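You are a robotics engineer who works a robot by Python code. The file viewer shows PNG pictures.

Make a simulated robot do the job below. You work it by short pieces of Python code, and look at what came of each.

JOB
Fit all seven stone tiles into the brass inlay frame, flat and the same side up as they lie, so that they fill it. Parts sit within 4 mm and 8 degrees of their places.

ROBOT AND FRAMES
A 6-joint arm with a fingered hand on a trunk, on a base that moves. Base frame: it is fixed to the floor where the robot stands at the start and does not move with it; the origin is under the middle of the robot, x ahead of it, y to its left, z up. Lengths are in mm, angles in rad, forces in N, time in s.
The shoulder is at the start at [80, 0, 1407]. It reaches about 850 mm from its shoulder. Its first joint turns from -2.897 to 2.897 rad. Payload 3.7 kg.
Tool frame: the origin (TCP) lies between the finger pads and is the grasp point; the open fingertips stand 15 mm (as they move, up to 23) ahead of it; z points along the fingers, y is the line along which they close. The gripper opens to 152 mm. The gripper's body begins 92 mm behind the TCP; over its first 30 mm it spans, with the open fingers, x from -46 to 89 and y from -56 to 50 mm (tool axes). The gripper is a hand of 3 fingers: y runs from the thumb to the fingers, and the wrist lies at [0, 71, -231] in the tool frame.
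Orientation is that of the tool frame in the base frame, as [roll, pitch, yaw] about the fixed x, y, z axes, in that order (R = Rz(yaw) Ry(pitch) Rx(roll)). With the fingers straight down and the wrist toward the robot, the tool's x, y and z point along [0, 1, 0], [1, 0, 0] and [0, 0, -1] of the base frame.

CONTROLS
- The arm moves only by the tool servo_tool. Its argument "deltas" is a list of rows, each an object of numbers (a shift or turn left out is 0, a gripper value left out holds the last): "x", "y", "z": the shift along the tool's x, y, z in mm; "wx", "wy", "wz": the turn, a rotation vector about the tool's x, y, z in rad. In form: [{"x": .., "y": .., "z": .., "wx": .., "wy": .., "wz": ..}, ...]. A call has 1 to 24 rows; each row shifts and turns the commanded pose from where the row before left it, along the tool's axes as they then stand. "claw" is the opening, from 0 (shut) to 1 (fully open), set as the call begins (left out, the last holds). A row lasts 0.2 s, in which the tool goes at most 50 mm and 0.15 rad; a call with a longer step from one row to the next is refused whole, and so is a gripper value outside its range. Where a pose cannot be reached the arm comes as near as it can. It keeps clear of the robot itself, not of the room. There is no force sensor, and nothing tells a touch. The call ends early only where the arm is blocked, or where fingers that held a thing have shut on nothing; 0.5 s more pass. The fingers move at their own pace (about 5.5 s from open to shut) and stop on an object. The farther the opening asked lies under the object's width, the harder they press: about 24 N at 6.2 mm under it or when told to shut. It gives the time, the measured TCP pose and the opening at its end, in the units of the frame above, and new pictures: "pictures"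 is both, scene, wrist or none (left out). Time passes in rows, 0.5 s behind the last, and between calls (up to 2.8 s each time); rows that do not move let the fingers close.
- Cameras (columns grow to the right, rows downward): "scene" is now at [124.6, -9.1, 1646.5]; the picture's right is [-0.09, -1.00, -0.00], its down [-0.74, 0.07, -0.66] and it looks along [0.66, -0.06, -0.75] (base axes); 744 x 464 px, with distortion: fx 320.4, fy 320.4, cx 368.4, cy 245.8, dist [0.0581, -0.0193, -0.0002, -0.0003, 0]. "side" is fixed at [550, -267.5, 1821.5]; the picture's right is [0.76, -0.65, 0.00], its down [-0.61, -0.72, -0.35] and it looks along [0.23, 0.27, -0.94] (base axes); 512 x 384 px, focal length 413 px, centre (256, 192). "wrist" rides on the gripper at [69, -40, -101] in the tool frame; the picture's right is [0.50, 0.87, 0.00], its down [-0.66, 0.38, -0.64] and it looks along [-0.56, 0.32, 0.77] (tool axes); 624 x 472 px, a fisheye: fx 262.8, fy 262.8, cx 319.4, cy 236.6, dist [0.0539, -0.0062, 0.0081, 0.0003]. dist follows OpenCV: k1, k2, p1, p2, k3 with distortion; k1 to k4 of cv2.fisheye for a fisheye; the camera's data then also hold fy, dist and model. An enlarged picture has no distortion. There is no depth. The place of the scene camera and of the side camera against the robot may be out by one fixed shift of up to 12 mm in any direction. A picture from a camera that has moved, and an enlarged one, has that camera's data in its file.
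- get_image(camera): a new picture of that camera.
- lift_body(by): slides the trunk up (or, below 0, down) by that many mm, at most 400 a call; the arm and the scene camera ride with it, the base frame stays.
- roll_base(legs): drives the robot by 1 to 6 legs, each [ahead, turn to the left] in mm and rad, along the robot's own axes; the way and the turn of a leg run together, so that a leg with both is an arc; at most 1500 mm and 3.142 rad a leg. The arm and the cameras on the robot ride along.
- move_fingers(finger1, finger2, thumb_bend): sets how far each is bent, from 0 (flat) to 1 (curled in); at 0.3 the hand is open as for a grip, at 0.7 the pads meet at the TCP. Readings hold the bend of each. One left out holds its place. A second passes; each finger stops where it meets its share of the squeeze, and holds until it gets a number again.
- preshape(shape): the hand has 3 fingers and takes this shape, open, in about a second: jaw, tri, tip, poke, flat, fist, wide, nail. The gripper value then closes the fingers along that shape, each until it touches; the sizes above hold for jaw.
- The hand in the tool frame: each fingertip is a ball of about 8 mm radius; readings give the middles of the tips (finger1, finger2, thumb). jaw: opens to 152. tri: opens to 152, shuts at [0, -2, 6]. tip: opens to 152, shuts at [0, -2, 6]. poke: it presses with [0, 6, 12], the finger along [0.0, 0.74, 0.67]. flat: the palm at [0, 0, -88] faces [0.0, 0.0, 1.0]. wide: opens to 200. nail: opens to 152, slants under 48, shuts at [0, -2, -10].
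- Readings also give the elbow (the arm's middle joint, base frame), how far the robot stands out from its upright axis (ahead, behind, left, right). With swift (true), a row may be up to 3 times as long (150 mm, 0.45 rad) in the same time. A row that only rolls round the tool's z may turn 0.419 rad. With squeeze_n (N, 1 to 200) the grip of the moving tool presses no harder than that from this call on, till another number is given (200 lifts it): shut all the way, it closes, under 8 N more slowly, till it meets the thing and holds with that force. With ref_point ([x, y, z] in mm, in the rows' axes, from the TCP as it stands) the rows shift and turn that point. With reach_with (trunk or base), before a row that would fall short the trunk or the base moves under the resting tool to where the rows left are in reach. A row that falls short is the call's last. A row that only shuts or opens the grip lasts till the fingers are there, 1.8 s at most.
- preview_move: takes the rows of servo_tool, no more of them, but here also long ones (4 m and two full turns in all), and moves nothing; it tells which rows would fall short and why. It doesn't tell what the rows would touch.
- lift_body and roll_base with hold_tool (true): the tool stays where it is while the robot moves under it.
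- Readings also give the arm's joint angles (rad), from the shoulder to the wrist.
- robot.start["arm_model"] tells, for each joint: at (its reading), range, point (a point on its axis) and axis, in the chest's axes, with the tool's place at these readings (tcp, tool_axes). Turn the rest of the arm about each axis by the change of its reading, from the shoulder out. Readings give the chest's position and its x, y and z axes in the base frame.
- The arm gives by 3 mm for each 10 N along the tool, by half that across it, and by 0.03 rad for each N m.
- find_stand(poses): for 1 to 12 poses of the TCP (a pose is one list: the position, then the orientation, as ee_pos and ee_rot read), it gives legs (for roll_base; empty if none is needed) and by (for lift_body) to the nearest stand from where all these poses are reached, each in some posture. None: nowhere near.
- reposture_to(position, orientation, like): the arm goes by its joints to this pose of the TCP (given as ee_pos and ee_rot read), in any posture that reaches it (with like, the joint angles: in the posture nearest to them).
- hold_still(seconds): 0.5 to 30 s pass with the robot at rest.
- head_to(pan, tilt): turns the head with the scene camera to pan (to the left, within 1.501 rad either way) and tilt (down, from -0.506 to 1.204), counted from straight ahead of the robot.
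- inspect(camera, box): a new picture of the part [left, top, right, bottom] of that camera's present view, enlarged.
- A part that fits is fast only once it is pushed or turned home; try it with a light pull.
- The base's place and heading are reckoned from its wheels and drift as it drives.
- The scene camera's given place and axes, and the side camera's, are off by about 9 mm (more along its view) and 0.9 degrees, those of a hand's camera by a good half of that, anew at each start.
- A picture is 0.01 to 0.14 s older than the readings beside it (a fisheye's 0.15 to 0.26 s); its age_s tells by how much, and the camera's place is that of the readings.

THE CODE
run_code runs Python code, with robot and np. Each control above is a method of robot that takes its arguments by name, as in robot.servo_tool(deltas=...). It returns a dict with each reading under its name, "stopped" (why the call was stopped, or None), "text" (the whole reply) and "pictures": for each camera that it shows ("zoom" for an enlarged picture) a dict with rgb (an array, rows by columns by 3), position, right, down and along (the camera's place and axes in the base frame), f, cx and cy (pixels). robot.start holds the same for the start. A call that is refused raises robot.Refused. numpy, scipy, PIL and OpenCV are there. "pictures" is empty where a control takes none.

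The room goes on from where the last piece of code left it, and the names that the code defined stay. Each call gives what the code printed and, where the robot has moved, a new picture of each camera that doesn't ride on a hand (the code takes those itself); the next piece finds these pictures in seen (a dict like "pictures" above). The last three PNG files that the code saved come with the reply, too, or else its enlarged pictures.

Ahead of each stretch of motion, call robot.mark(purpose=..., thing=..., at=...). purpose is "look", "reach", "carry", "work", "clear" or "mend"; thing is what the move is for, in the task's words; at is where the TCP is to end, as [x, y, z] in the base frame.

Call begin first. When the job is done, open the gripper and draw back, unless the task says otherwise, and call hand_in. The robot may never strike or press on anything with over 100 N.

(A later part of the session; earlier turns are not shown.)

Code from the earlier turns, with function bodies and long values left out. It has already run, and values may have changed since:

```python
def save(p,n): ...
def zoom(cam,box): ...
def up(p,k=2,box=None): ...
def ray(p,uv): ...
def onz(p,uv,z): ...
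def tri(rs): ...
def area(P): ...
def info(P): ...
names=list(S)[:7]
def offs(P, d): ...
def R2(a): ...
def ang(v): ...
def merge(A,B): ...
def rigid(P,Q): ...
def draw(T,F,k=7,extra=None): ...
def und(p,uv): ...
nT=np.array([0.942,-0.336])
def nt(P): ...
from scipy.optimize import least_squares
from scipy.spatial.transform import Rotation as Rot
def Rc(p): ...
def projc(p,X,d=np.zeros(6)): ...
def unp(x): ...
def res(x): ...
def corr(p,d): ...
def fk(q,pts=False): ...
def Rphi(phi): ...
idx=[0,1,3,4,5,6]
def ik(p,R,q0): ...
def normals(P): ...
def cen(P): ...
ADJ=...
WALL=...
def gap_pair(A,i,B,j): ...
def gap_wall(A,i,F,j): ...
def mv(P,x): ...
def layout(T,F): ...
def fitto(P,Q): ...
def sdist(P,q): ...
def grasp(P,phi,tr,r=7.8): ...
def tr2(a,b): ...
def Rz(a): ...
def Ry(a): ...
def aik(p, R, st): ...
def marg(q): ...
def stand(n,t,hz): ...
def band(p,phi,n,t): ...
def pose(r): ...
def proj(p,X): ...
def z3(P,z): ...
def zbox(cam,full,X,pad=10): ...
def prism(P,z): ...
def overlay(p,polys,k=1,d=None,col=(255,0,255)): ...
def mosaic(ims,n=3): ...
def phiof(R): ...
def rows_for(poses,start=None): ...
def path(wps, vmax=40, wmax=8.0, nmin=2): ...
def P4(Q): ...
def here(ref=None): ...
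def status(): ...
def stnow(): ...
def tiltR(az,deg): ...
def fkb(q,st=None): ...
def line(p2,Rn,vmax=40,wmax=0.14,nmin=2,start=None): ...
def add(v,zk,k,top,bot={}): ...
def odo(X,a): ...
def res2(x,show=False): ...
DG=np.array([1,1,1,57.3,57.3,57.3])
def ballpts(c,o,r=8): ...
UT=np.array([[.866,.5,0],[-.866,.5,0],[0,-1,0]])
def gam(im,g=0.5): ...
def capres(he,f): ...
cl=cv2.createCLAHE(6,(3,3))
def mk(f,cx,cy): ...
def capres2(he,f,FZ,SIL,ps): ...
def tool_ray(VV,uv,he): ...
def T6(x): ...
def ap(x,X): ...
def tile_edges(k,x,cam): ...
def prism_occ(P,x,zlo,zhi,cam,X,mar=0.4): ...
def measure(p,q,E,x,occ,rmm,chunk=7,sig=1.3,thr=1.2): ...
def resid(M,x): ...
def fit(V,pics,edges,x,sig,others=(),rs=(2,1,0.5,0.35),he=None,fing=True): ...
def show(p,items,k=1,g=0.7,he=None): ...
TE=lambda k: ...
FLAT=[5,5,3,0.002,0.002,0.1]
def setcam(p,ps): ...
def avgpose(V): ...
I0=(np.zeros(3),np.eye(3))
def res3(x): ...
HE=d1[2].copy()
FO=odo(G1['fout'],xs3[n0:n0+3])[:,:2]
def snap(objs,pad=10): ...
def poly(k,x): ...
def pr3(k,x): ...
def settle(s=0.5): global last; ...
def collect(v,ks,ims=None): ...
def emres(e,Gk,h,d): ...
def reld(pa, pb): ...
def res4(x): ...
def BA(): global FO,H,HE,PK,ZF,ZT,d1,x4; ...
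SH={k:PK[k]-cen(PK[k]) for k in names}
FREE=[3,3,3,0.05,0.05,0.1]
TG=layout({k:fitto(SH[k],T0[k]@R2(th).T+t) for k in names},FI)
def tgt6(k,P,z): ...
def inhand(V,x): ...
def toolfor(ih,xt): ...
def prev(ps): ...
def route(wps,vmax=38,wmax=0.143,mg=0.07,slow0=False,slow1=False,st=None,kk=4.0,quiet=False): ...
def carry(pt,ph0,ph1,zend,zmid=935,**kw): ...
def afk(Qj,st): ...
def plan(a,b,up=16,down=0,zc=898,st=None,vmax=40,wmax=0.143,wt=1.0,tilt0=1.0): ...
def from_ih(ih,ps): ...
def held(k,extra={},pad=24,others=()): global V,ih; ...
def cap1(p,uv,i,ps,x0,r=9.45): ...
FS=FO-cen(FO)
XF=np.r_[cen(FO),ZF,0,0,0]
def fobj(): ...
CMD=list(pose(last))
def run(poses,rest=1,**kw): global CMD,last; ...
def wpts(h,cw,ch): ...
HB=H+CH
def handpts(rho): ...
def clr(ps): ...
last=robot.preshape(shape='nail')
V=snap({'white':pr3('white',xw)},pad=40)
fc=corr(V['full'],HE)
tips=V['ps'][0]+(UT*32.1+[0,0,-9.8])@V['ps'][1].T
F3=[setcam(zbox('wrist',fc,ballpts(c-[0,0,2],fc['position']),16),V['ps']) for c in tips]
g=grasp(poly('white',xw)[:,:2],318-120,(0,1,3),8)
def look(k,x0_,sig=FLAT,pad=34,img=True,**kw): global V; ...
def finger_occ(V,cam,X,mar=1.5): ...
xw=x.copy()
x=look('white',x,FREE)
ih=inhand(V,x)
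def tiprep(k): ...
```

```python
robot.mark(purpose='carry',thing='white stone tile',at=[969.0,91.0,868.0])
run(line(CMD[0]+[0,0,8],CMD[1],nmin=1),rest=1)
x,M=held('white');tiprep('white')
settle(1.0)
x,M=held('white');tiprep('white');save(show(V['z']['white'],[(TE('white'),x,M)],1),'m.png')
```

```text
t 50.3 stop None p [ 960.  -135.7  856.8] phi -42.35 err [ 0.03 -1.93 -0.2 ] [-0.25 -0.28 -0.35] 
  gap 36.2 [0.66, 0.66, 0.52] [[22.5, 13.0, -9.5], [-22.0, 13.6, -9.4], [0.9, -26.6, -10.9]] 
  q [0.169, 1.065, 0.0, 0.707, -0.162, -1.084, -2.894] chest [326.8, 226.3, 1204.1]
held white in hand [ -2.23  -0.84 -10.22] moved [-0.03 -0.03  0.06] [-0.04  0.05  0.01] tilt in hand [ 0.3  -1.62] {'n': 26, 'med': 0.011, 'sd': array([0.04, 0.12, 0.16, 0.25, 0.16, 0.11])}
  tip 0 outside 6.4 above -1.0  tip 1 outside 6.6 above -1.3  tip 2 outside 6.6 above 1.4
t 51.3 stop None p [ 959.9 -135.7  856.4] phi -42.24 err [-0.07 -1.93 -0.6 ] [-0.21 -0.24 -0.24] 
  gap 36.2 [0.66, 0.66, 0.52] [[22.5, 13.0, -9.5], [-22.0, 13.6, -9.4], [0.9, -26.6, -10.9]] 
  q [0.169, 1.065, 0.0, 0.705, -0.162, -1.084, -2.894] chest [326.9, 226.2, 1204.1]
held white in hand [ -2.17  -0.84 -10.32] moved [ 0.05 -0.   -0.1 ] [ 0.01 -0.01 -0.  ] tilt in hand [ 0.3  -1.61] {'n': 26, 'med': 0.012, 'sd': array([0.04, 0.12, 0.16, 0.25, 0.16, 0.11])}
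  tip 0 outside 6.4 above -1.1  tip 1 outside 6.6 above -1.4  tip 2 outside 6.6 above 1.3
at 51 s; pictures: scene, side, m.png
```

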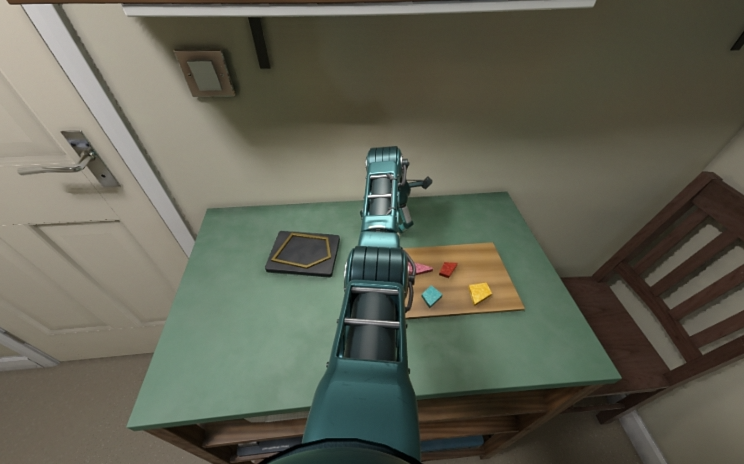

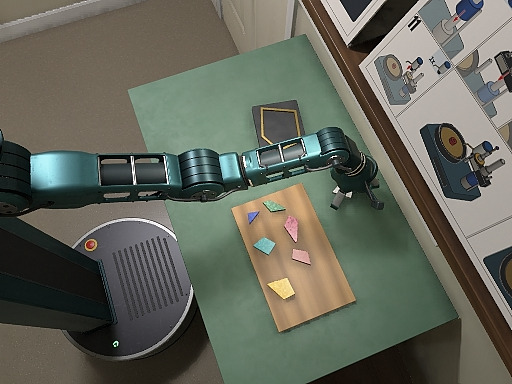

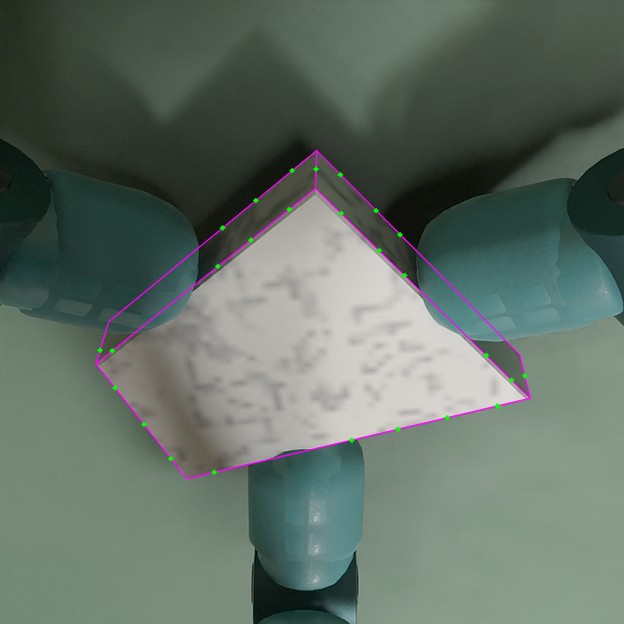

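```python
from scipy.spatial.transform import Slerp
def plan(a,b,up=16,down=0,zc=890,st=None,vmax=35,wmax=0.143,wt=1.0,rise=260):
    st=st or stnow();A=(a[0]+[0,0,up],a[1]);B=(b[0]+[0,0,down],b[1]);qa=aik(*A,st);qb=aik(*B,st);N=28
    lin=np.linspace(qa,qb,N);s=np.linspace(0,1,N);K=9;Bs=np.sin(np.pi*np.outer(s,np.arange(1,K+1)))
    def lowf(p,R): sn=np.hypot(R[:,2,0],R[:,2,1]);return p[:,2]+np.minimum(R[:,2,2]*2-42*sn,np.minimum(-R[:,2,2]*16-54*sn-11,-R[:,2,2]*46-69*sn-12))
    la=lowf(A[0][None],A[1][None])[0];lb=lowf(B[0][None],B[1][None])[0]
    lim6=np.minimum(-1.93,np.minimum(qa[5]+s*0.6,qb[5]+(1-s)*0.6));lim4=np.minimum(0.62,np.minimum(qa[3]+s,qb[3]+1-s))
    def Qf(c,B_=Bs,l=lin): Q=l.copy();Q[:,idx]+=B_@c.reshape(K,6);return Q
    def f(c):
        Q=Qf(c);p,R,w=afk(Q,st);need=np.minimum(zc,np.minimum(la+s*rise,lb+(1-s)*rise))
        return np.concatenate([np.diff(Q,2,axis=0).ravel()*25,np.diff(p,2,axis=0).ravel()*0.06,np.diff(p,axis=0).ravel()*0.02,np.diff(R,axis=0).ravel()*3,
          wt*0.5*R[:,:2,2].ravel(),np.maximum(0,need-lowf(p,R))*0.5,np.maximum(0,lim6-Q[:,5])*80,np.maximum(0,lim4-Q[:,3])*40,np.maximum(0,w[:,2]-1205)*0.3,np.maximum(0,p[:,:2]@nT-950)*0.2,np.maximum(0,abs(Q[:,6])-2.97)*80])
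    c=least_squares(f,np.zeros(K*6),max_nfev=60).x;M_=240;s2=np.linspace(0,1,M_)
    Q=Qf(c,np.sin(np.pi*np.outer(s2,np.arange(1,K+1))),np.linspace(qa,qb,M_));p,R,w=afk(Q,st)
    vv=np.full(M_-1,float(vmax))
    if up: p=np.r_[np.linspace(a[0],A[0],9)[:-1],p];R=np.r_[[a[1]]*8,R];vv=np.r_[[8.]*8,vv]
    if down: p=np.r_[p,np.linspace(B[0],b[0],9)[1:]];R=np.r_[R,[b[1]]*8];vv=np.r_[vv,[9.]*8]
    Ro=Rot.from_matrix(R);cc=np.r_[0,np.cumsum(np.maximum(np.linalg.norm(np.diff(p,axis=0),axis=1)/vv,(Ro[:-1].inv()*Ro[1:]).magnitude()/wmax)+1e-9)]
    n=int(np.ceil(cc[-1]+1.1));v=np.ones(n);v[0]=v[-1]=0.45;u=np.minimum(np.cumsum(v)/v.sum()*cc[-1],cc[-1])
    Ri=Slerp(cc,Ro)(u).as_matrix();pi=np.stack([np.interp(u,cc,p[:,i]) for i in range(3)],1);out=list(zip(pi,Ri));out[-1]=(np.array(b[0],float),b[1])
    qs=[aik(p_,R_,st) for p_,R_ in out]
    print('rows',n,'max tilt %.0f'%np.degrees(np.arccos(-R[:,2,2].max())),'min margin %.2f'%min(marg(q) for q in qs),'max n %.0f'%nt(p)[:,0].max(),'wrist z %.0f'%w[:,2].max(),'end q',qs[-1],'\n low',np.int32(lowf(pi,Ri)))
    return out
FLOOR=866.0
pt,Rt=toolfor(ih,tgt6('white',TG['white'],FLOOR+HB));print(pt,phiof(Rt))
ps_=plan(CMD,(pt+[0,0,14],Rt),up=0,zc=884,vmax=28)
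if prev(ps_):
    robot.mark(purpose='carry',thing='white stone tile',at=list(map(float,pt)))
    run(ps_,rest=3)
x,M=held('white',fobj())
save(up(V['full']),'w.png');save(mosaic([gam(overlay(p,[ap(XF,z3(FS,0))]),0.7) for k,p in V['z'].items() if k[0]=='F']),'m.png')
```

```text
[968.38  90.44 866.36] -89.99565247255202
rows 11 max tilt 2 min margin 0.14 max n 950 wrist z 1144 end q [-0.29  1.02  0.    0.88 -0.75 -1.79 -1.84] 
 low [864 884 898 905 907 907 906 902 896 884 877]
every row is in reach
t 54.6 stop None p [968.3  89.1 880.1] phi -89.85 err [-0.08 -1.34 -0.26] [ 0.08 -0.19  0.15] 
  gap 35.5 [0.66, 0.66, 0.52] [[22.5, 13.0, -9.5], [-22.0, 13.6, -9.4], [0.9, -26.6, -10.9]] 
  q [-0.288, 1.016, 0.0, 0.895, -0.745, -1.787, -1.845] chest [326.9, 226.2, 1204.1]
held white in hand [-2.32 -0.64 -9.87] moved [-0.15  0.21  0.44] [ 0.22  0.51 -0.26] tilt in hand [-0.21 -1.39] {'n': 23, 'med': 0.027, 'sd': array([0.12, 0.08, 0.18, 0.2 , 0.24, 0.12])}
at 55 s; pictures: scene, side, w.png, m.png
```

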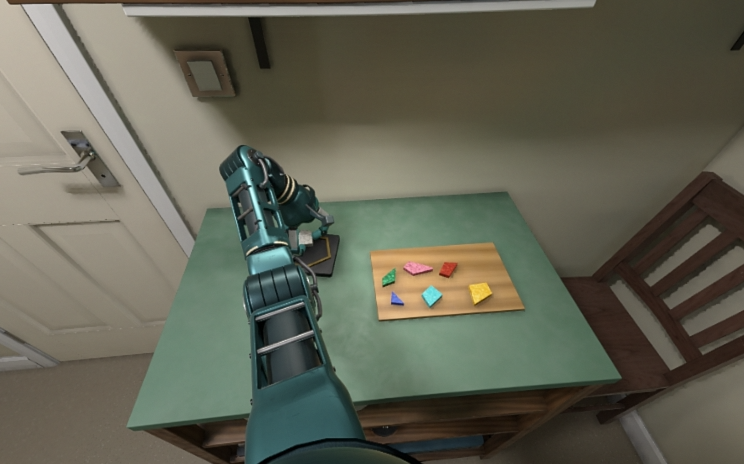

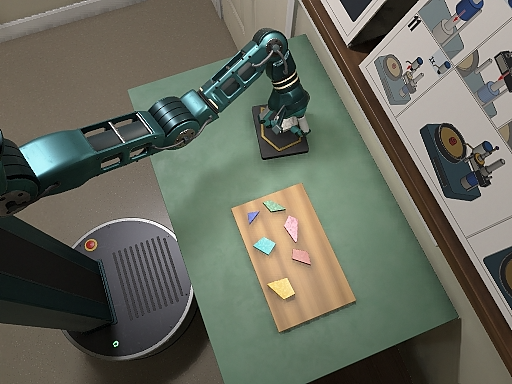

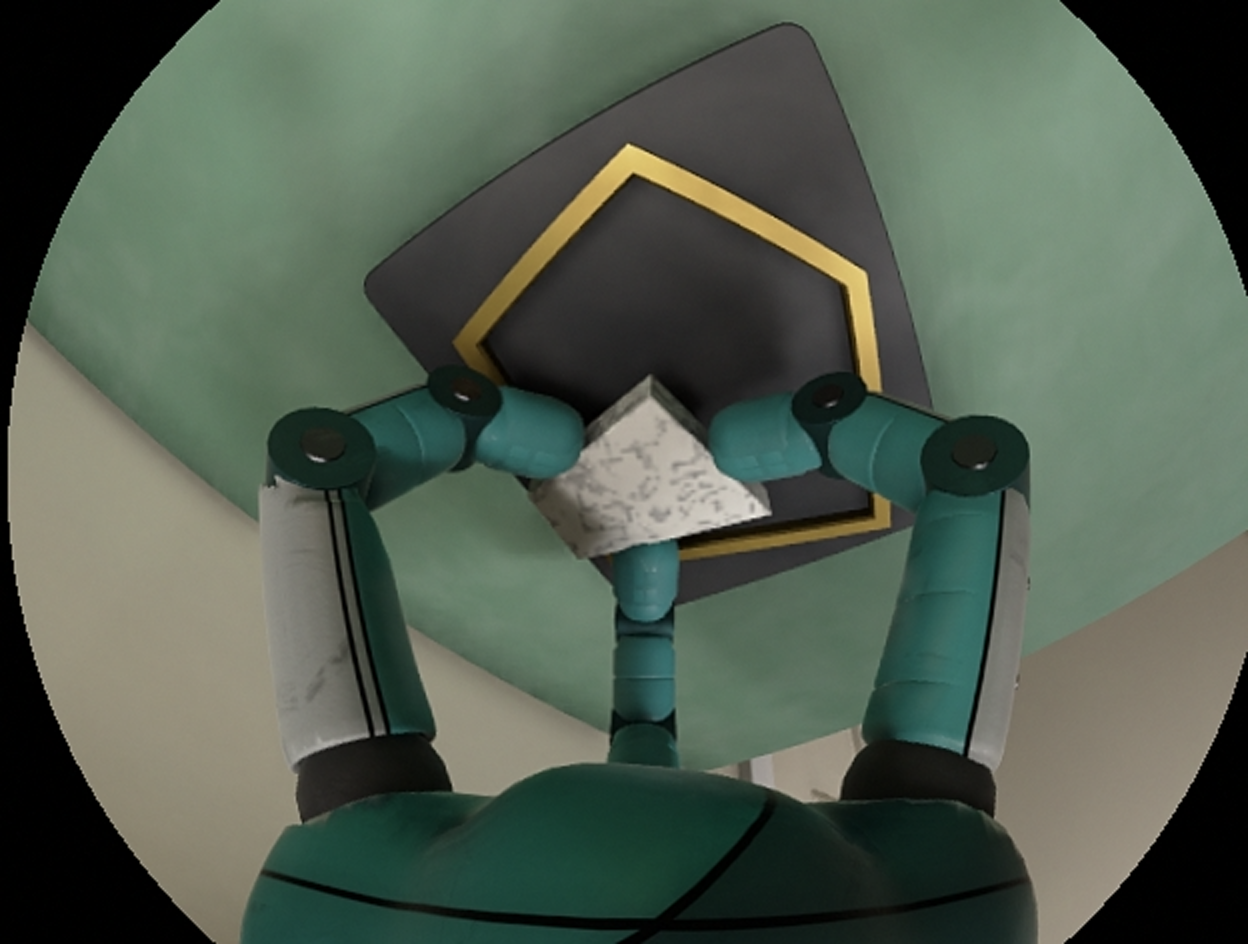

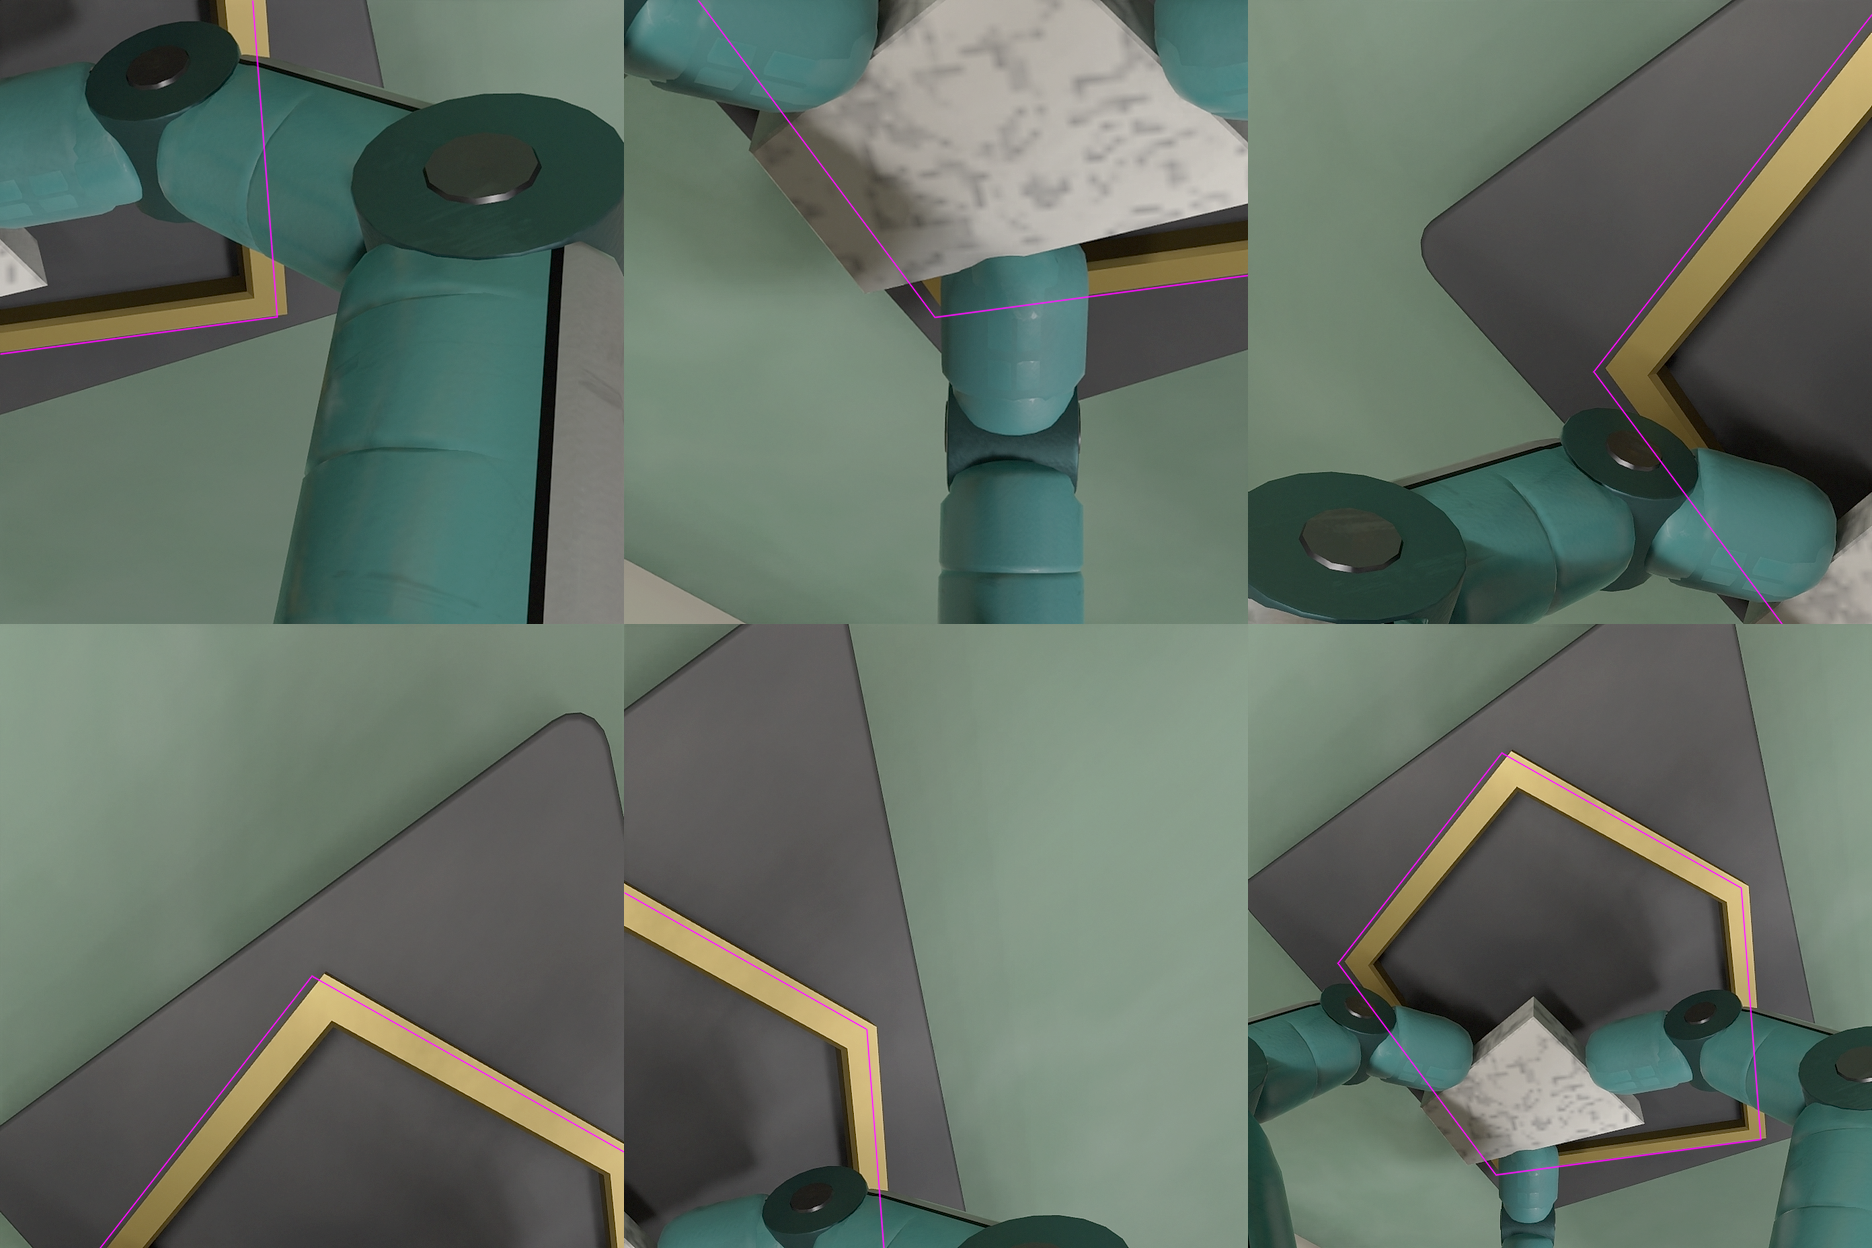

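```python
xh=x.copy();WR=5.0;WB=5.0;HF=4.0
def frame_edges(x,cam):
    R,t=T6(x);c=R.T@(cam-t);E=[];I_=offs(FS,-WR);B_=offs(FS,-WB);n,u,L=normals(FS)
    for i in range(5):
        j=(i+1)%5;E+=[(np.r_[FS[i],0],np.r_[FS[j],0],('o',i)),(np.r_[I_[i],0],np.r_[I_[j],0],('i',i))];d=n[i]@(c[:2]-FS[i])/c[2]
        if d>0.3: E.append((np.r_[FS[i],-HF],np.r_[FS[j],-HF],('ob',i)))
        if d<-0.35: E.append((np.r_[B_[i],-HF],np.r_[B_[j],-HF],('ib',i)))
    return E
def fpics(V): return [p for k,p in V['z'].items() if k[0]=='F']
xf,MF,s=fit(V,fpics(V),frame_edges,XF,[3,3,2,0.003,0.003,0.02],others=[(SH['white'],xh,-HB,0.4)],rs=(2.2,1,0.6,0.5));print((xf-XF)*DG,s)
for ty in ('o','i','ib','ob'): print(ty,[np.round(np.median([m['r'] for m in MF if m['tag']==(ty,i)] or [np.nan]),2) for i in range(5)])
save(mosaic([show(V['z'][k],[(frame_edges,xf,MF)]) for k in ('F0','F2','F')]),'m.png')
za=robot.inspect(camera='wrist',box=[395,235,455,285])['pictures']['zoom'];zb=robot.inspect(camera='wrist',box=[215,145,275,200])['pictures']['zoom'];zc=robot.inspect(camera='wrist',box=[395,115,450,170])['pictures']['zoom']
save(gam(np.hstack([za['rgb'],zb['rgb'],zc['rgb']]),0.6),'f2.png');VF1=V;xf1=xf.copy();MF1=MF
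```

```text
[-1.09  1.37 -0.48 -0.11  0.04 -0.12] {'n': 154, 'med': 0.042, 'sd': array([0.02, 0.02, 0.05, 0.05, 0.06, 0.04])}
o [np.float64(0.04), np.float64(0.02), np.float64(0.03), np.float64(0.04), np.float64(0.03)]
i [np.float64(-0.06), np.float64(-0.03), np.float64(-0.04), np.float64(-0.03), np.float64(-0.06)]
ib [np.float64(nan), np.float64(0.57), np.float64(nan), np.float64(nan), np.float64(nan)]
ob [np.float64(nan), np.float64(nan), np.float64(nan), np.float64(nan), np.float64(nan)]
at 55 s; pictures: m.png, f2.png
```

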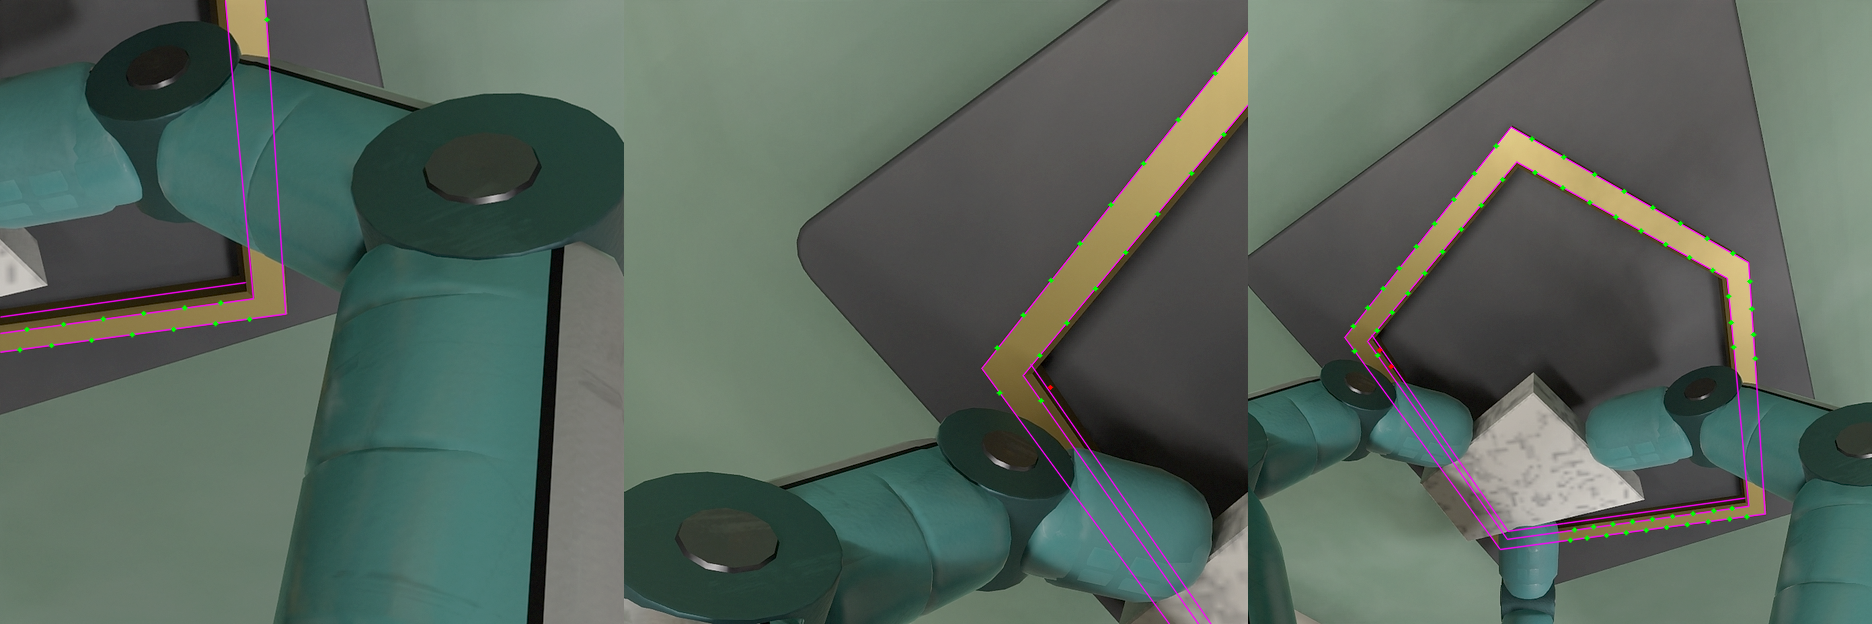

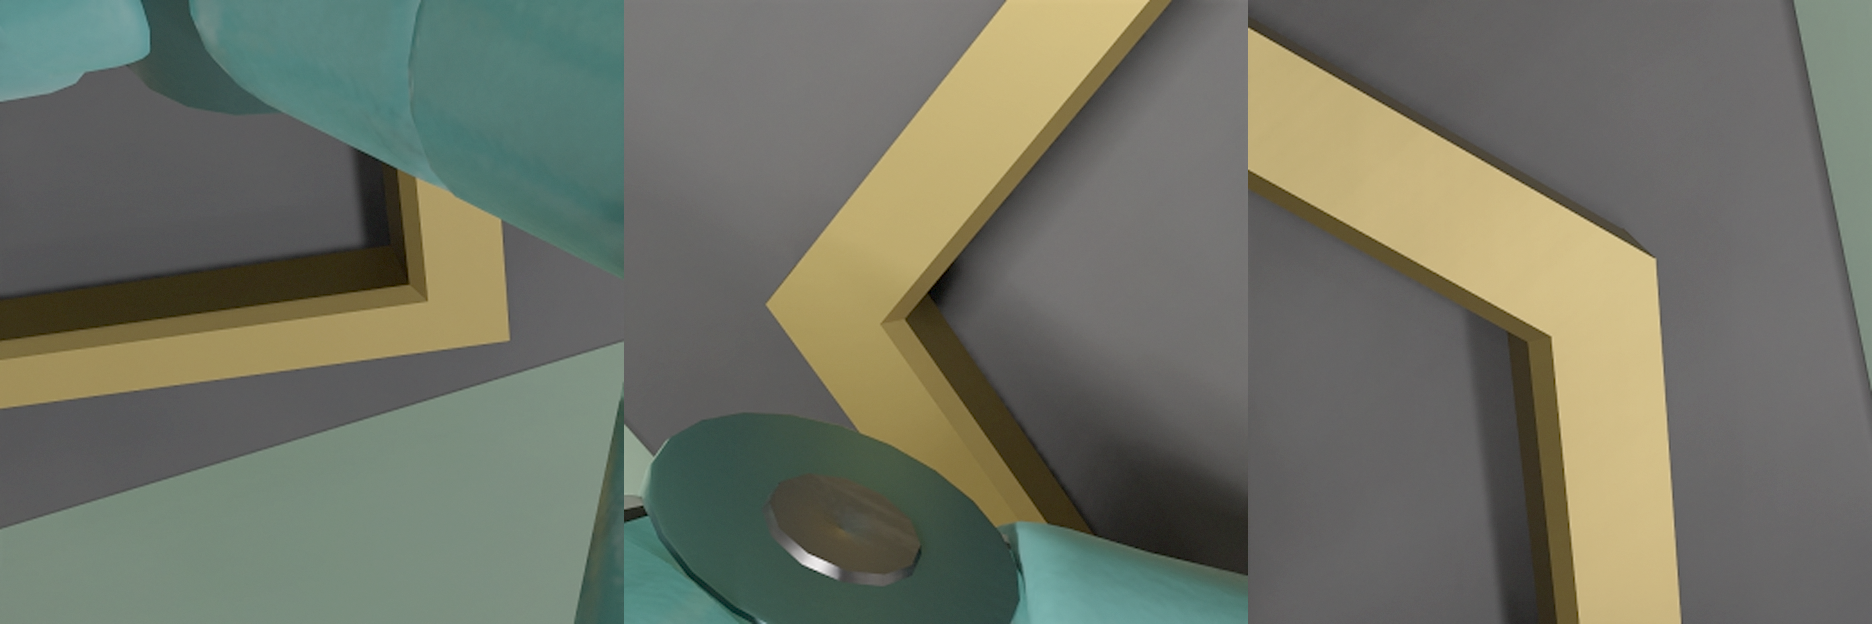

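```python
for z_ in (za,zb,zc): setcam(z_,V['ps'])
ob=[(za,0,0,(510,340)),(za,0,1,(428,301)),(za,0,2,(409,284)),(za,0,3,(391,245)),(zb,2,0,(142,305)),(zb,2,1,(257,324)),(zb,2,2,(281,318)),(zb,2,3,(305,293)),(zc,4,0,(408,259)),(zc,4,1,(303,337)),(zc,4,2,(280,342)),(zc,4,4,(379,231))]
def f(v):
    w1,w2,c,hh=v[:4];r=[]
    for p_,i,ty,uv in ob:
        o_,z_=[(0,0),(w1,0),(w2,c),(w2,hh),(0,hh)][ty];X=np.r_[offs(FS,-o_)[i]+v[4+i:6+i],-z_];r.append(proj(corr(p_,HE),ap(xf,X))[0]-uv)
    return np.concatenate(r)
o=least_squares(f,[5,6,1,4,0,0,0,0,0,0]);print(o.x,o.fun)
for k in names: print(k,*info(SH[k]))
print(info(offs(FS,-o.x[1])))
```

```text
[ 5.1   6.01  1.01  4.76 -0.24  0.09 -0.03 -0.05 -0.11 -0.09] [-0.09 -0.36  0.2  -0.38 -0.35 -0.66  0.24  1.39  0.53 -0.33  0.67  0.46  2.15  1.88 -3.44 -2.08  1.44  0.19  0.58 -0.32 -0.67  1.22 -1.41 -1.04]
green [19.36 41.09  2.93 36.06 30.73] [ 68.34 132.54 136.81  83.25 119.06]
blue [28.93 40.09 28.08] [89.35 44.46 46.19]
pink [22.69 54.02  4.77 48.62 28.5 ] [ 94.16 108.82 138.71  78.59 119.73]
cyan [32.27 32.37 42.34 32.96] [110.49  87.36  90.67  71.49]
red [35.2  31.02 45.83 22.89] [ 85.68 112.72  60.02 101.58]
white [46.28 54.46 26.48 42.53] [ 89.05  68.08  94.34 108.53]
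yellow [48.09 39.29 28.68 50.58] [ 59.09  99.08  90.15 111.68]
(array([82.92, 84.42, 56.28, 54.51, 79.06]), array([ 83.48, 101.17, 110.8 , 109.35, 135.21]))
at 55 s; pictures: none, as the robot has not moved
```

```python
WB=6.0;HF=4.9;WR=5.05
def refine_frame(sets):
    global FS
    F0=FS.copy()
    def f(v):
        F=F0+v[:10].reshape(5,2);I_=offs(F,-v[10]);r=[v[:10]/0.25]
        for j,(M,x) in enumerate(sets):
            dx=v[11+6*j:17+6*j];r.append((dx+np.r_[0,0,0,x[3:5],0])/[2,2,1.5,0.002,0.002,0.02]);R,t=T6(x+dx);e=[]
            for m in M:
                if m['tag'][0] in ('o','i') and abs(m['r'])<0.3:
                    P=F if m['tag'][0]=='o' else I_;i=m['tag'][1];X=np.r_[P[i]+(P[(i+1)%5]-P[i])*m['s'],0]
                    e.append((proj(m['q'],R@X+t)[0]-m['uv'])@m['n']/m['sc']/0.06)
            r.append(e)
        return np.concatenate(r)
    o=least_squares(f,np.r_[np.zeros(10),WR,np.zeros(6*len(sets))]);print(o.x,np.std(o.fun));FS=F0+o.x[:10].reshape(5,2);return o.x[10]
WR=refine_frame([(MF1,xf1)])
def frame_edges(x,cam):
    I_=offs(FS,-WR);E=[]
    for i in range(5):
        j=(i+1)%5;E+=[(np.r_[FS[i],0],np.r_[FS[j],0],('o',i)),(np.r_[I_[i],0],np.r_[I_[j],0],('i',i))]
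    return E
xf,MF,s=fit(V,fpics(V),frame_edges,xf1,[3,3,2,0.003,0.003,0.02],others=[(SH['white'],xh,-HB,0.4)],rs=(0.6,0.4));print(xf*DG,s);XF=xf.copy()
FIN=offs(FS,-WB)
TL=layout({k:TG[k]-cen(FO) for k in names},FIN)   # layout in the frame's own axes
def gaps(U,only=None):
    for a,i,b,j in ADJ:
        if a in U and b in U and only in (None,a,b): print('  %s-%s'%(a,b),gap_pair(U[a],i,U[b],j),end='')
    for a,i,j in WALL:
        if a in U and only in (None,a): print('  %s-wall%d'%(a,j),gap_wall(U[a],i,FIN,j),end='')
    print()
gaps(TL)
```

```text
[-0.08  0.04 -0.09 -0.12  0.15 -0.1   0.03  0.1  -0.01  0.07  5.09 -0.05 -0.03 -0.08  0.   -0.    0.  ] 0.4205494191286112
[954.35  98.61 869.11   0.09  -0.11  -0.05] {'n': 152, 'med': 0.011, 'sd': array([0.02, 0.02, 0.05, 0.05, 0.05, 0.04])}
gaps [0.51 0.47] rms 0.11126956189104577
  white-yellow [0.49 0.53]  white-red [0.51 0.53]  white-green [0.44 0.67]  white-cyan [0.62 0.51]  yellow-pink [0.27 0.68]  yellow-blue [0.58 0.37]  pink-cyan [0.36 0.75]  red-green [0.55 0.34]  green-blue [0.31 0.61]  yellow-cyan [0.5 0.5]  white-wall1 [0.44 0.47]  yellow-wall4 [0.65 0.31]  pink-wall2 [0.54 0.34]  pink-wall3 [0.4  0.59]  pink-wall4 [0.62 0.34]  cyan-wall2 [0.46 0.58]  cyan-wall1 [0.46 0.56]  red-wall0 [0.36 0.57]  red-wall1 [0.41 0.42]  green-wall0 [0.6  0.43]  green-wall4 [0.46 0.44]  blue-wall4 [0.33 0.55]
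at 55 s; pictures: none, as the robot has not moved
```

```python
PLACED={}   # tile poses in the frame's axes
def comp(xa,xb): return from_ih(T6(xb),T6(xa)[::-1])
def rel(xa,xb): Ra,ta=T6(xa);Rb,tb=T6(xb);return from_ih((Ra.T@Rb,Ra.T@(tb-ta)),I0)
ZIN=HB-HF
GOAL={k:tgt6(k,TL[k],ZIN) for k in names}
def wrap(d): d=d.copy();d[5]=(d[5]+np.pi)%(2*np.pi)-np.pi;return d
def over(k,img=True,rs=(2.2,1,0.5,0.35)):
    global XF,xh,xr
    xh,M=held(k,fobj())
    oth=[(SH[k],xh,-HB,0.4)]+[(SH[m],comp(XF,v),-HB,0.4) for m,v in PLACED.items()]
    xf,MF,s=fit(V,fpics(V),frame_edges,np.r_[XF[:3],0,0,XF[5]],[3,3,2,0.003,0.003,0.02],others=oth,rs=rs);print('frame',xf*DG,s);XF=xf
    xr=rel(XF,xh);print('OFF GOAL',wrap(xr-GOAL[k])*DG)
    gaps({m:poly(m,v)[:,:2] for m,v in {**PLACED,k:xr}.items()},k)
    items=[(frame_edges,xf,MF),(TE(k),xh,M)]
    if img: save(mosaic([show(V['z'][n],items) for n in (k,'F')]),'m.png')
def aim(k,dz,off=(0,0,0)):
    g_=GOAL[k]+[off[0],off[1],dz,0,0,np.radians(off[2])];Rg,tg=T6(comp(XF,g_));Rh,th_=T6(xh);D=Rg@Rh.T
    return tg+D@(CMD[0]-th_),D@CMD[1]
over('white',img=False)
run(line(*aim('white',5.5),nmin=3),rest=3)
over('white')
```

```text
held white in hand [-2.32 -0.64 -9.88] moved [ 0.   -0.   -0.01] [ 0.01 -0.    0.  ] tilt in hand [-0.21 -1.38] {'n': 23, 'med': 0.029, 'sd': array([0.12, 0.08, 0.18, 0.19, 0.25, 0.12])}
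frame [954.35  98.61 869.09   0.09  -0.11  -0.04] {'n': 150, 'med': 0.01, 'sd': array([0.02, 0.02, 0.05, 0.05, 0.05, 0.04])}
OFF GOAL [ 1.35 -1.06 15.36 -0.27  0.38  0.39]
  white-wall1 [-1.16 -1.32]
t 56.3 stop None p [966.7  89.7 869.8] phi -90.38 err [-0.42 -1.88 -0.69] [-0.18  0.13  0.02] 
  gap 35.6 [0.66, 0.66, 0.52] [[22.5, 13.0, -9.5], [-22.0, 13.6, -9.4], [0.9, -26.6, -10.9]] 
  q [-0.29, 1.005, 0.0, 0.881, -0.742, -1.775, -1.82] chest [327.0, 226.3, 1204.1]
held white in hand [ -2.25  -0.75 -10.03] moved [ 0.06 -0.11 -0.15] [ 0.38 -0.17  0.15] tilt in hand [-0.04 -0.99] {'n': 26, 'med': 0.012, 'sd': array([0.11, 0.07, 0.17, 0.18, 0.23, 0.11])}
frame [954.36  99.16 869.51   0.14  -0.15  -0.1 ] {'n': 150, 'med': 0.011, 'sd': array([0.02, 0.01, 0.06, 0.05, 0.05, 0.03])}
OFF GOAL [ 0.   -0.61  5.21 -0.61  0.22 -0.25]
  white-wall1 [0.03 0.17]
at 56 s; pictures: scene, side, m.png
```

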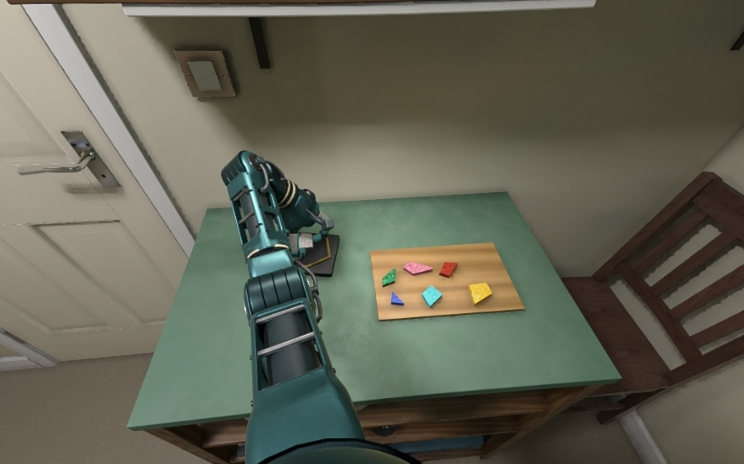

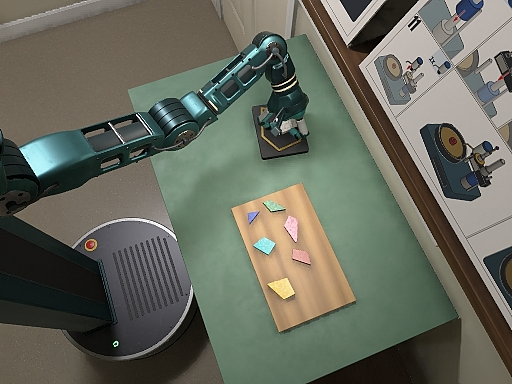

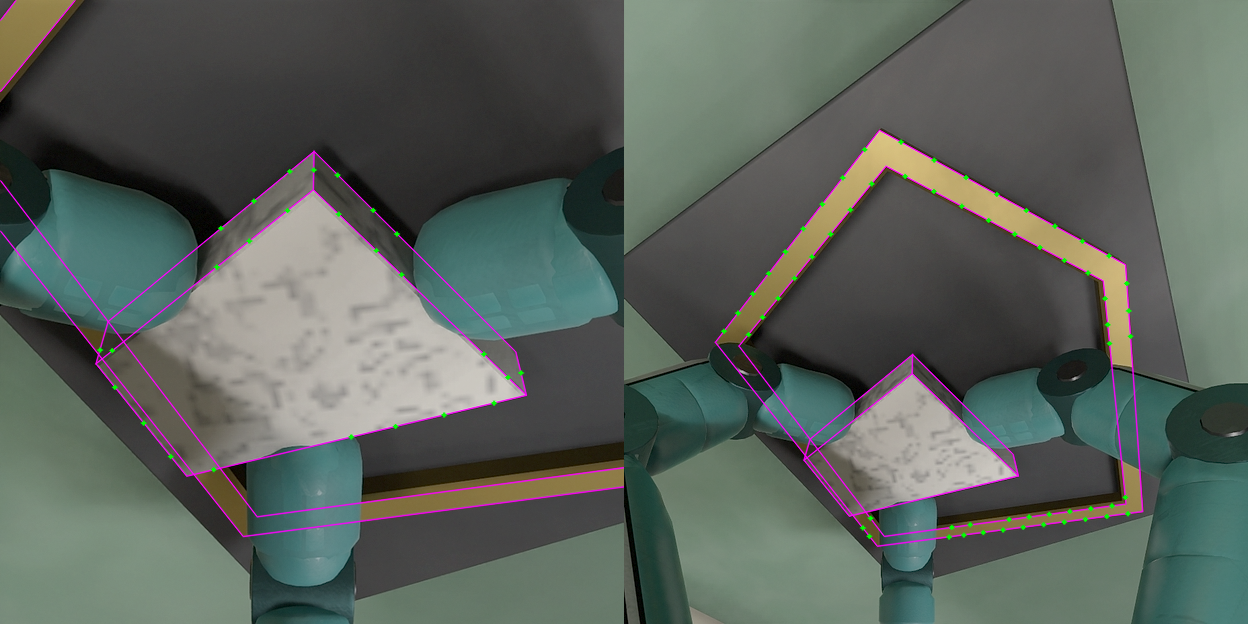

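```python
run(line(*aim('white',0.6),nmin=2),rest=3)
over('white')
```

```text
t 57.8 stop None p [967.3  91.6 865.1] phi -90.38 err [ 0.13 -0.7  -0.78] [-0.17 -0.17 -0.23] 
  gap 36.1 [0.66, 0.66, 0.52] [[22.9, 13.6, -10.4], [-22.0, 13.6, -9.4], [0.9, -26.6, -10.9]] 
  q [-0.286, 0.993, 0.0, 0.892, -0.73, -1.768, -1.812] chest [327.0, 226.3, 1204.1]
held white in hand [ -2.2   -0.74 -10.16] moved [ 0.06  0.01 -0.14] [-0.03  0.07 -0.02] tilt in hand [-0.11 -1.02] {'n': 26, 'med': 0.01, 'sd': array([0.11, 0.06, 0.16, 0.18, 0.23, 0.11])}
frame [953.94  98.91 869.49   0.12  -0.09  -0.12] {'n': 166, 'med': 0.007, 'sd': array([0.02, 0.01, 0.04, 0.04, 0.05, 0.03])}
OFF GOAL [ 0.3   0.27  0.78 -0.03 -0.27 -0.2 ]
  white-wall1 [0.3  0.42]
at 58 s; pictures: scene, side, m.png
```

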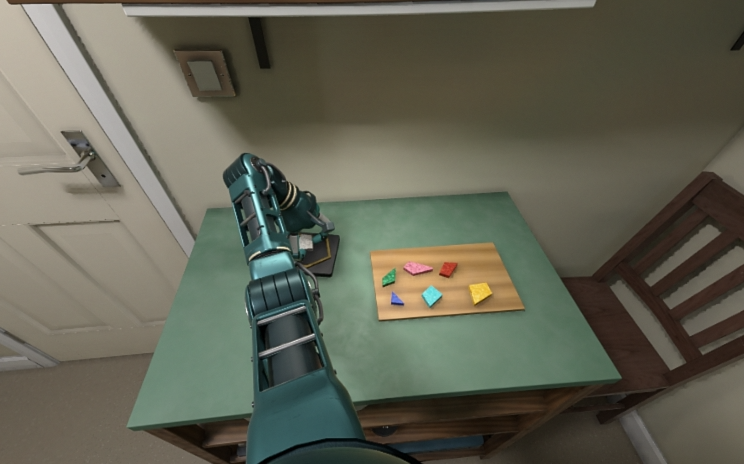

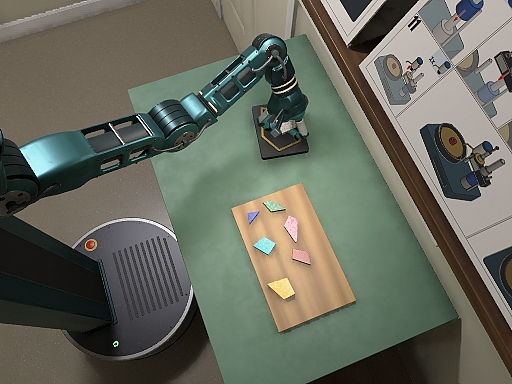

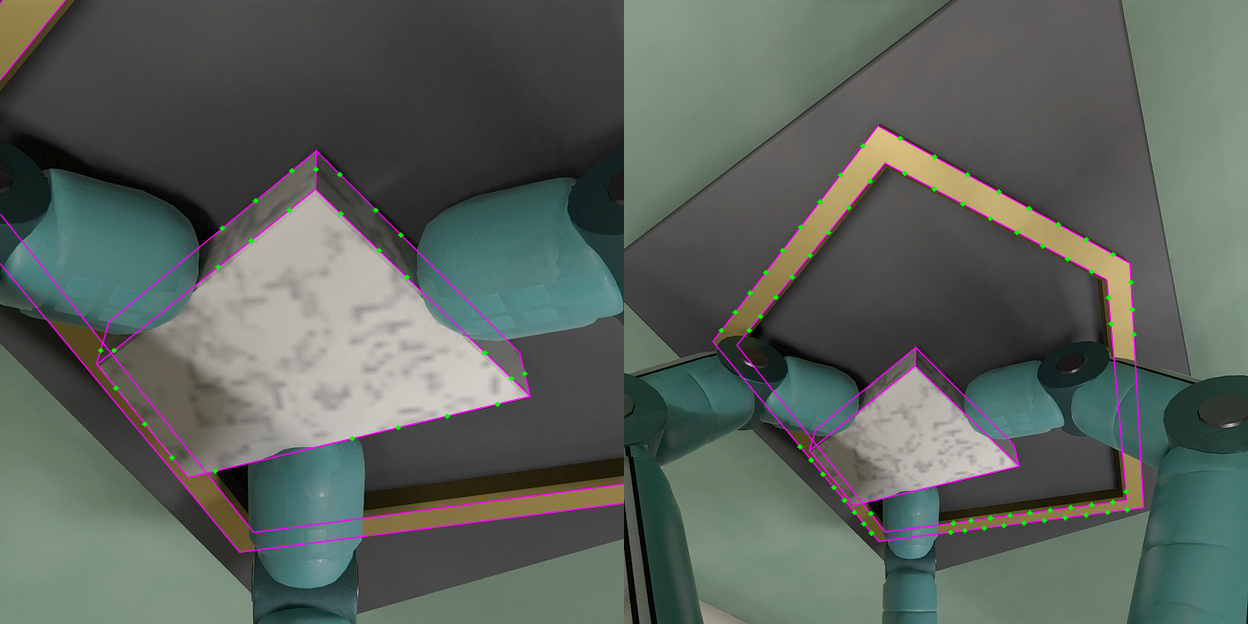

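```python
p_,R_=aim('white',0.25)
run(line(p_,R_,nmin=1),rest=2)
over('white',img=False)
if np.linalg.norm((xr-GOAL['white'])[:2])<0.35:
    robot.mark(purpose='clear',thing='white stone tile',at=list(map(float,CMD[0]+[0,0,18])))
    run([],rest=3,claw=44/152)
    over('white')
```

```text
t 58.9 stop None p [967.4  91.6 864.8] phi -89.91 err [ 0.58 -0.43 -0.56] [-0.14 -0.33  0.04] 
  gap 35.6 [0.66, 0.66, 0.52] [[22.9, 13.6, -10.4], [-22.0, 13.6, -9.4], [0.9, -26.6, -10.9]] 
  q [-0.286, 0.991, 0.0, 0.895, -0.73, -1.765, -1.82] chest [327.0, 226.3, 1204.1]
held white in hand [ -2.11  -0.67 -10.04] moved [0.08 0.07 0.12] [ 0.29 -0.5  -0.04] tilt in hand [ 0.4  -0.73] {'n': 26, 'med': 0.013, 'sd': array([0.11, 0.07, 0.16, 0.18, 0.23, 0.11])}
frame [953.49  98.64 869.21   0.17  -0.05  -0.1 ] {'n': 165, 'med': 0.011, 'sd': array([0.02, 0.01, 0.04, 0.04, 0.05, 0.03])}
OFF GOAL [ 0.33  0.35  0.43 -0.33 -0.75  0.34]
  white-wall1 [0.47 0.33]
at 59 s; pictures: scene, side, 230_zoom.png, 231_zoom.png, 232_zoom.png
```

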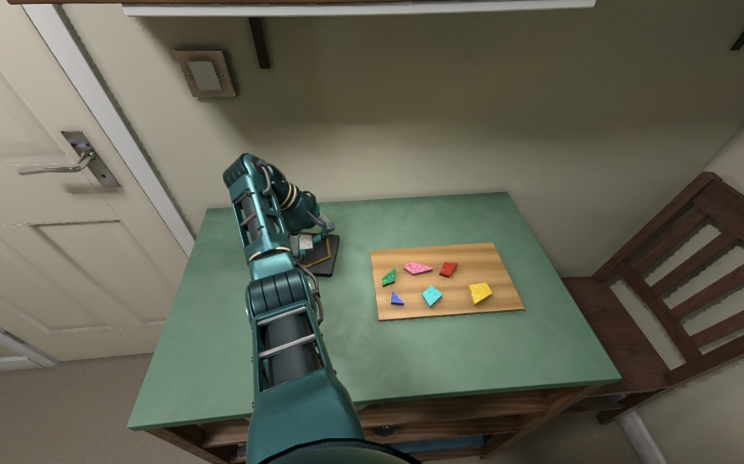

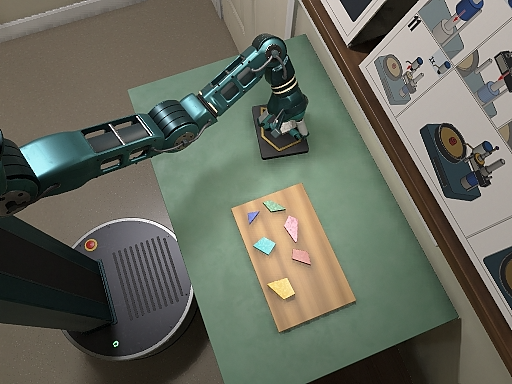

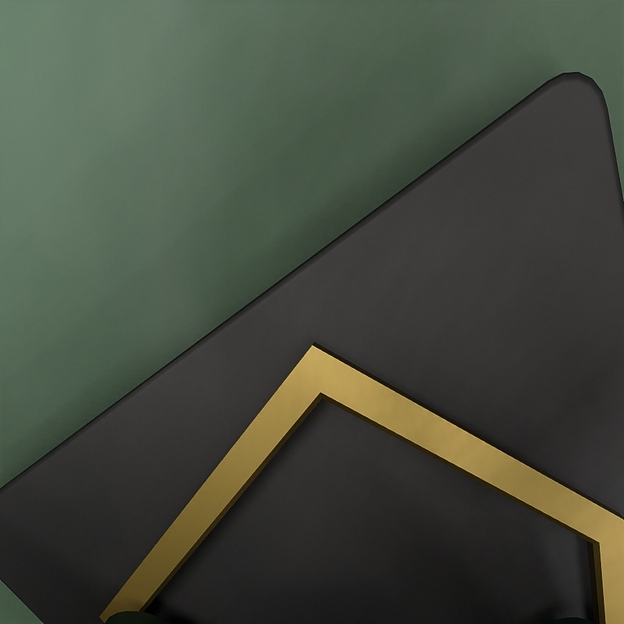

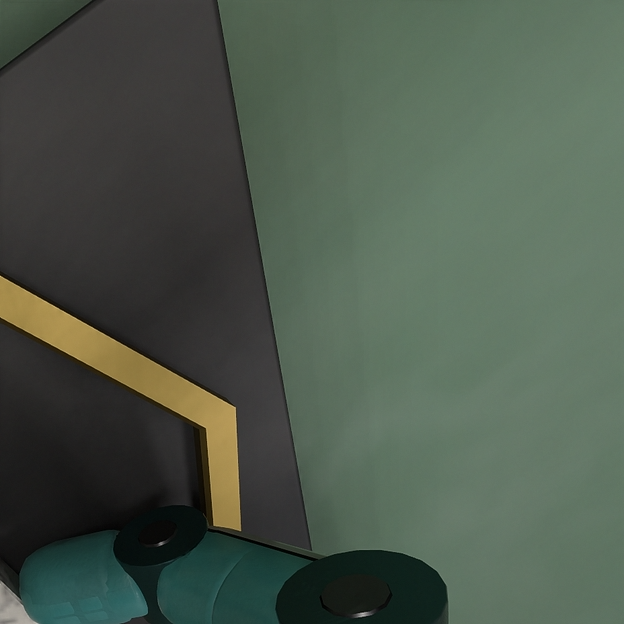

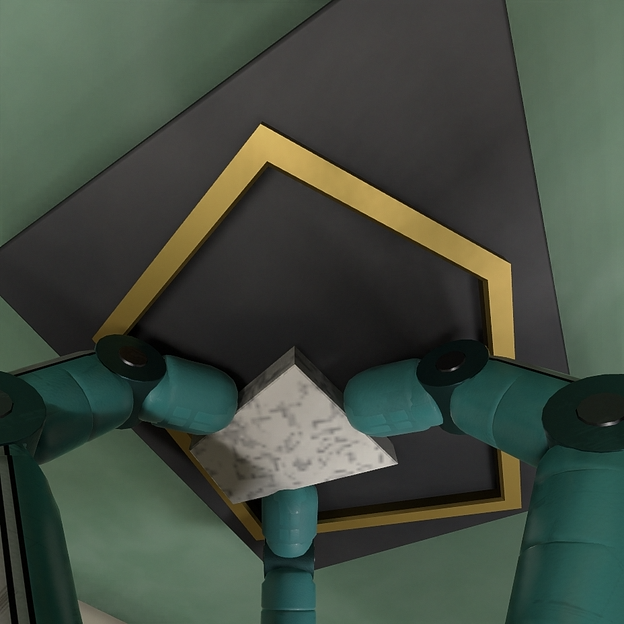

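```python
def nudge(dx,dy,dz=0,dyaw=0,rest=2,n=1):
    D=Rz(np.radians(dyaw));c=xh[:3];run(line(c+D@(CMD[0]-c)+[dx,dy,dz],D@CMD[1],nmin=n),rest=rest)
nudge(-0.4,-0.45,0.1,-0.25)
over('white')
```

```text
t 60.0 stop None p [967.1  89.2 865.7] phi -90.27 err [ 0.68 -2.39  0.24] [-0.14 -0.16 -0.06] 
  gap 35.6 [0.66, 0.66, 0.52] [[22.9, 13.6, -10.4], [-22.0, 13.6, -9.4], [0.9, -26.6, -10.9]] 
  q [-0.284, 0.991, 0.0, 0.895, -0.728, -1.77, -1.82] chest [326.9, 226.4, 1204.1]
held white in hand [ -2.19  -0.69 -10.05] moved [-0.08 -0.02 -0.01] [-0.21  0.35  0.01] tilt in hand [ 0.04 -0.94] {'n': 26, 'med': 0.011, 'sd': array([0.11, 0.07, 0.16, 0.18, 0.23, 0.11])}
frame [954.3   98.96 869.17   0.09  -0.16  -0.08] {'n': 167, 'med': 0.009, 'sd': array([0.02, 0.01, 0.04, 0.04, 0.05, 0.03])}
OFF GOAL [-0.77 -0.47  0.54  0.01 -0.12  0.03]
  white-wall1 [0.81 0.83]
at 60 s; pictures: scene, side, m.png
```

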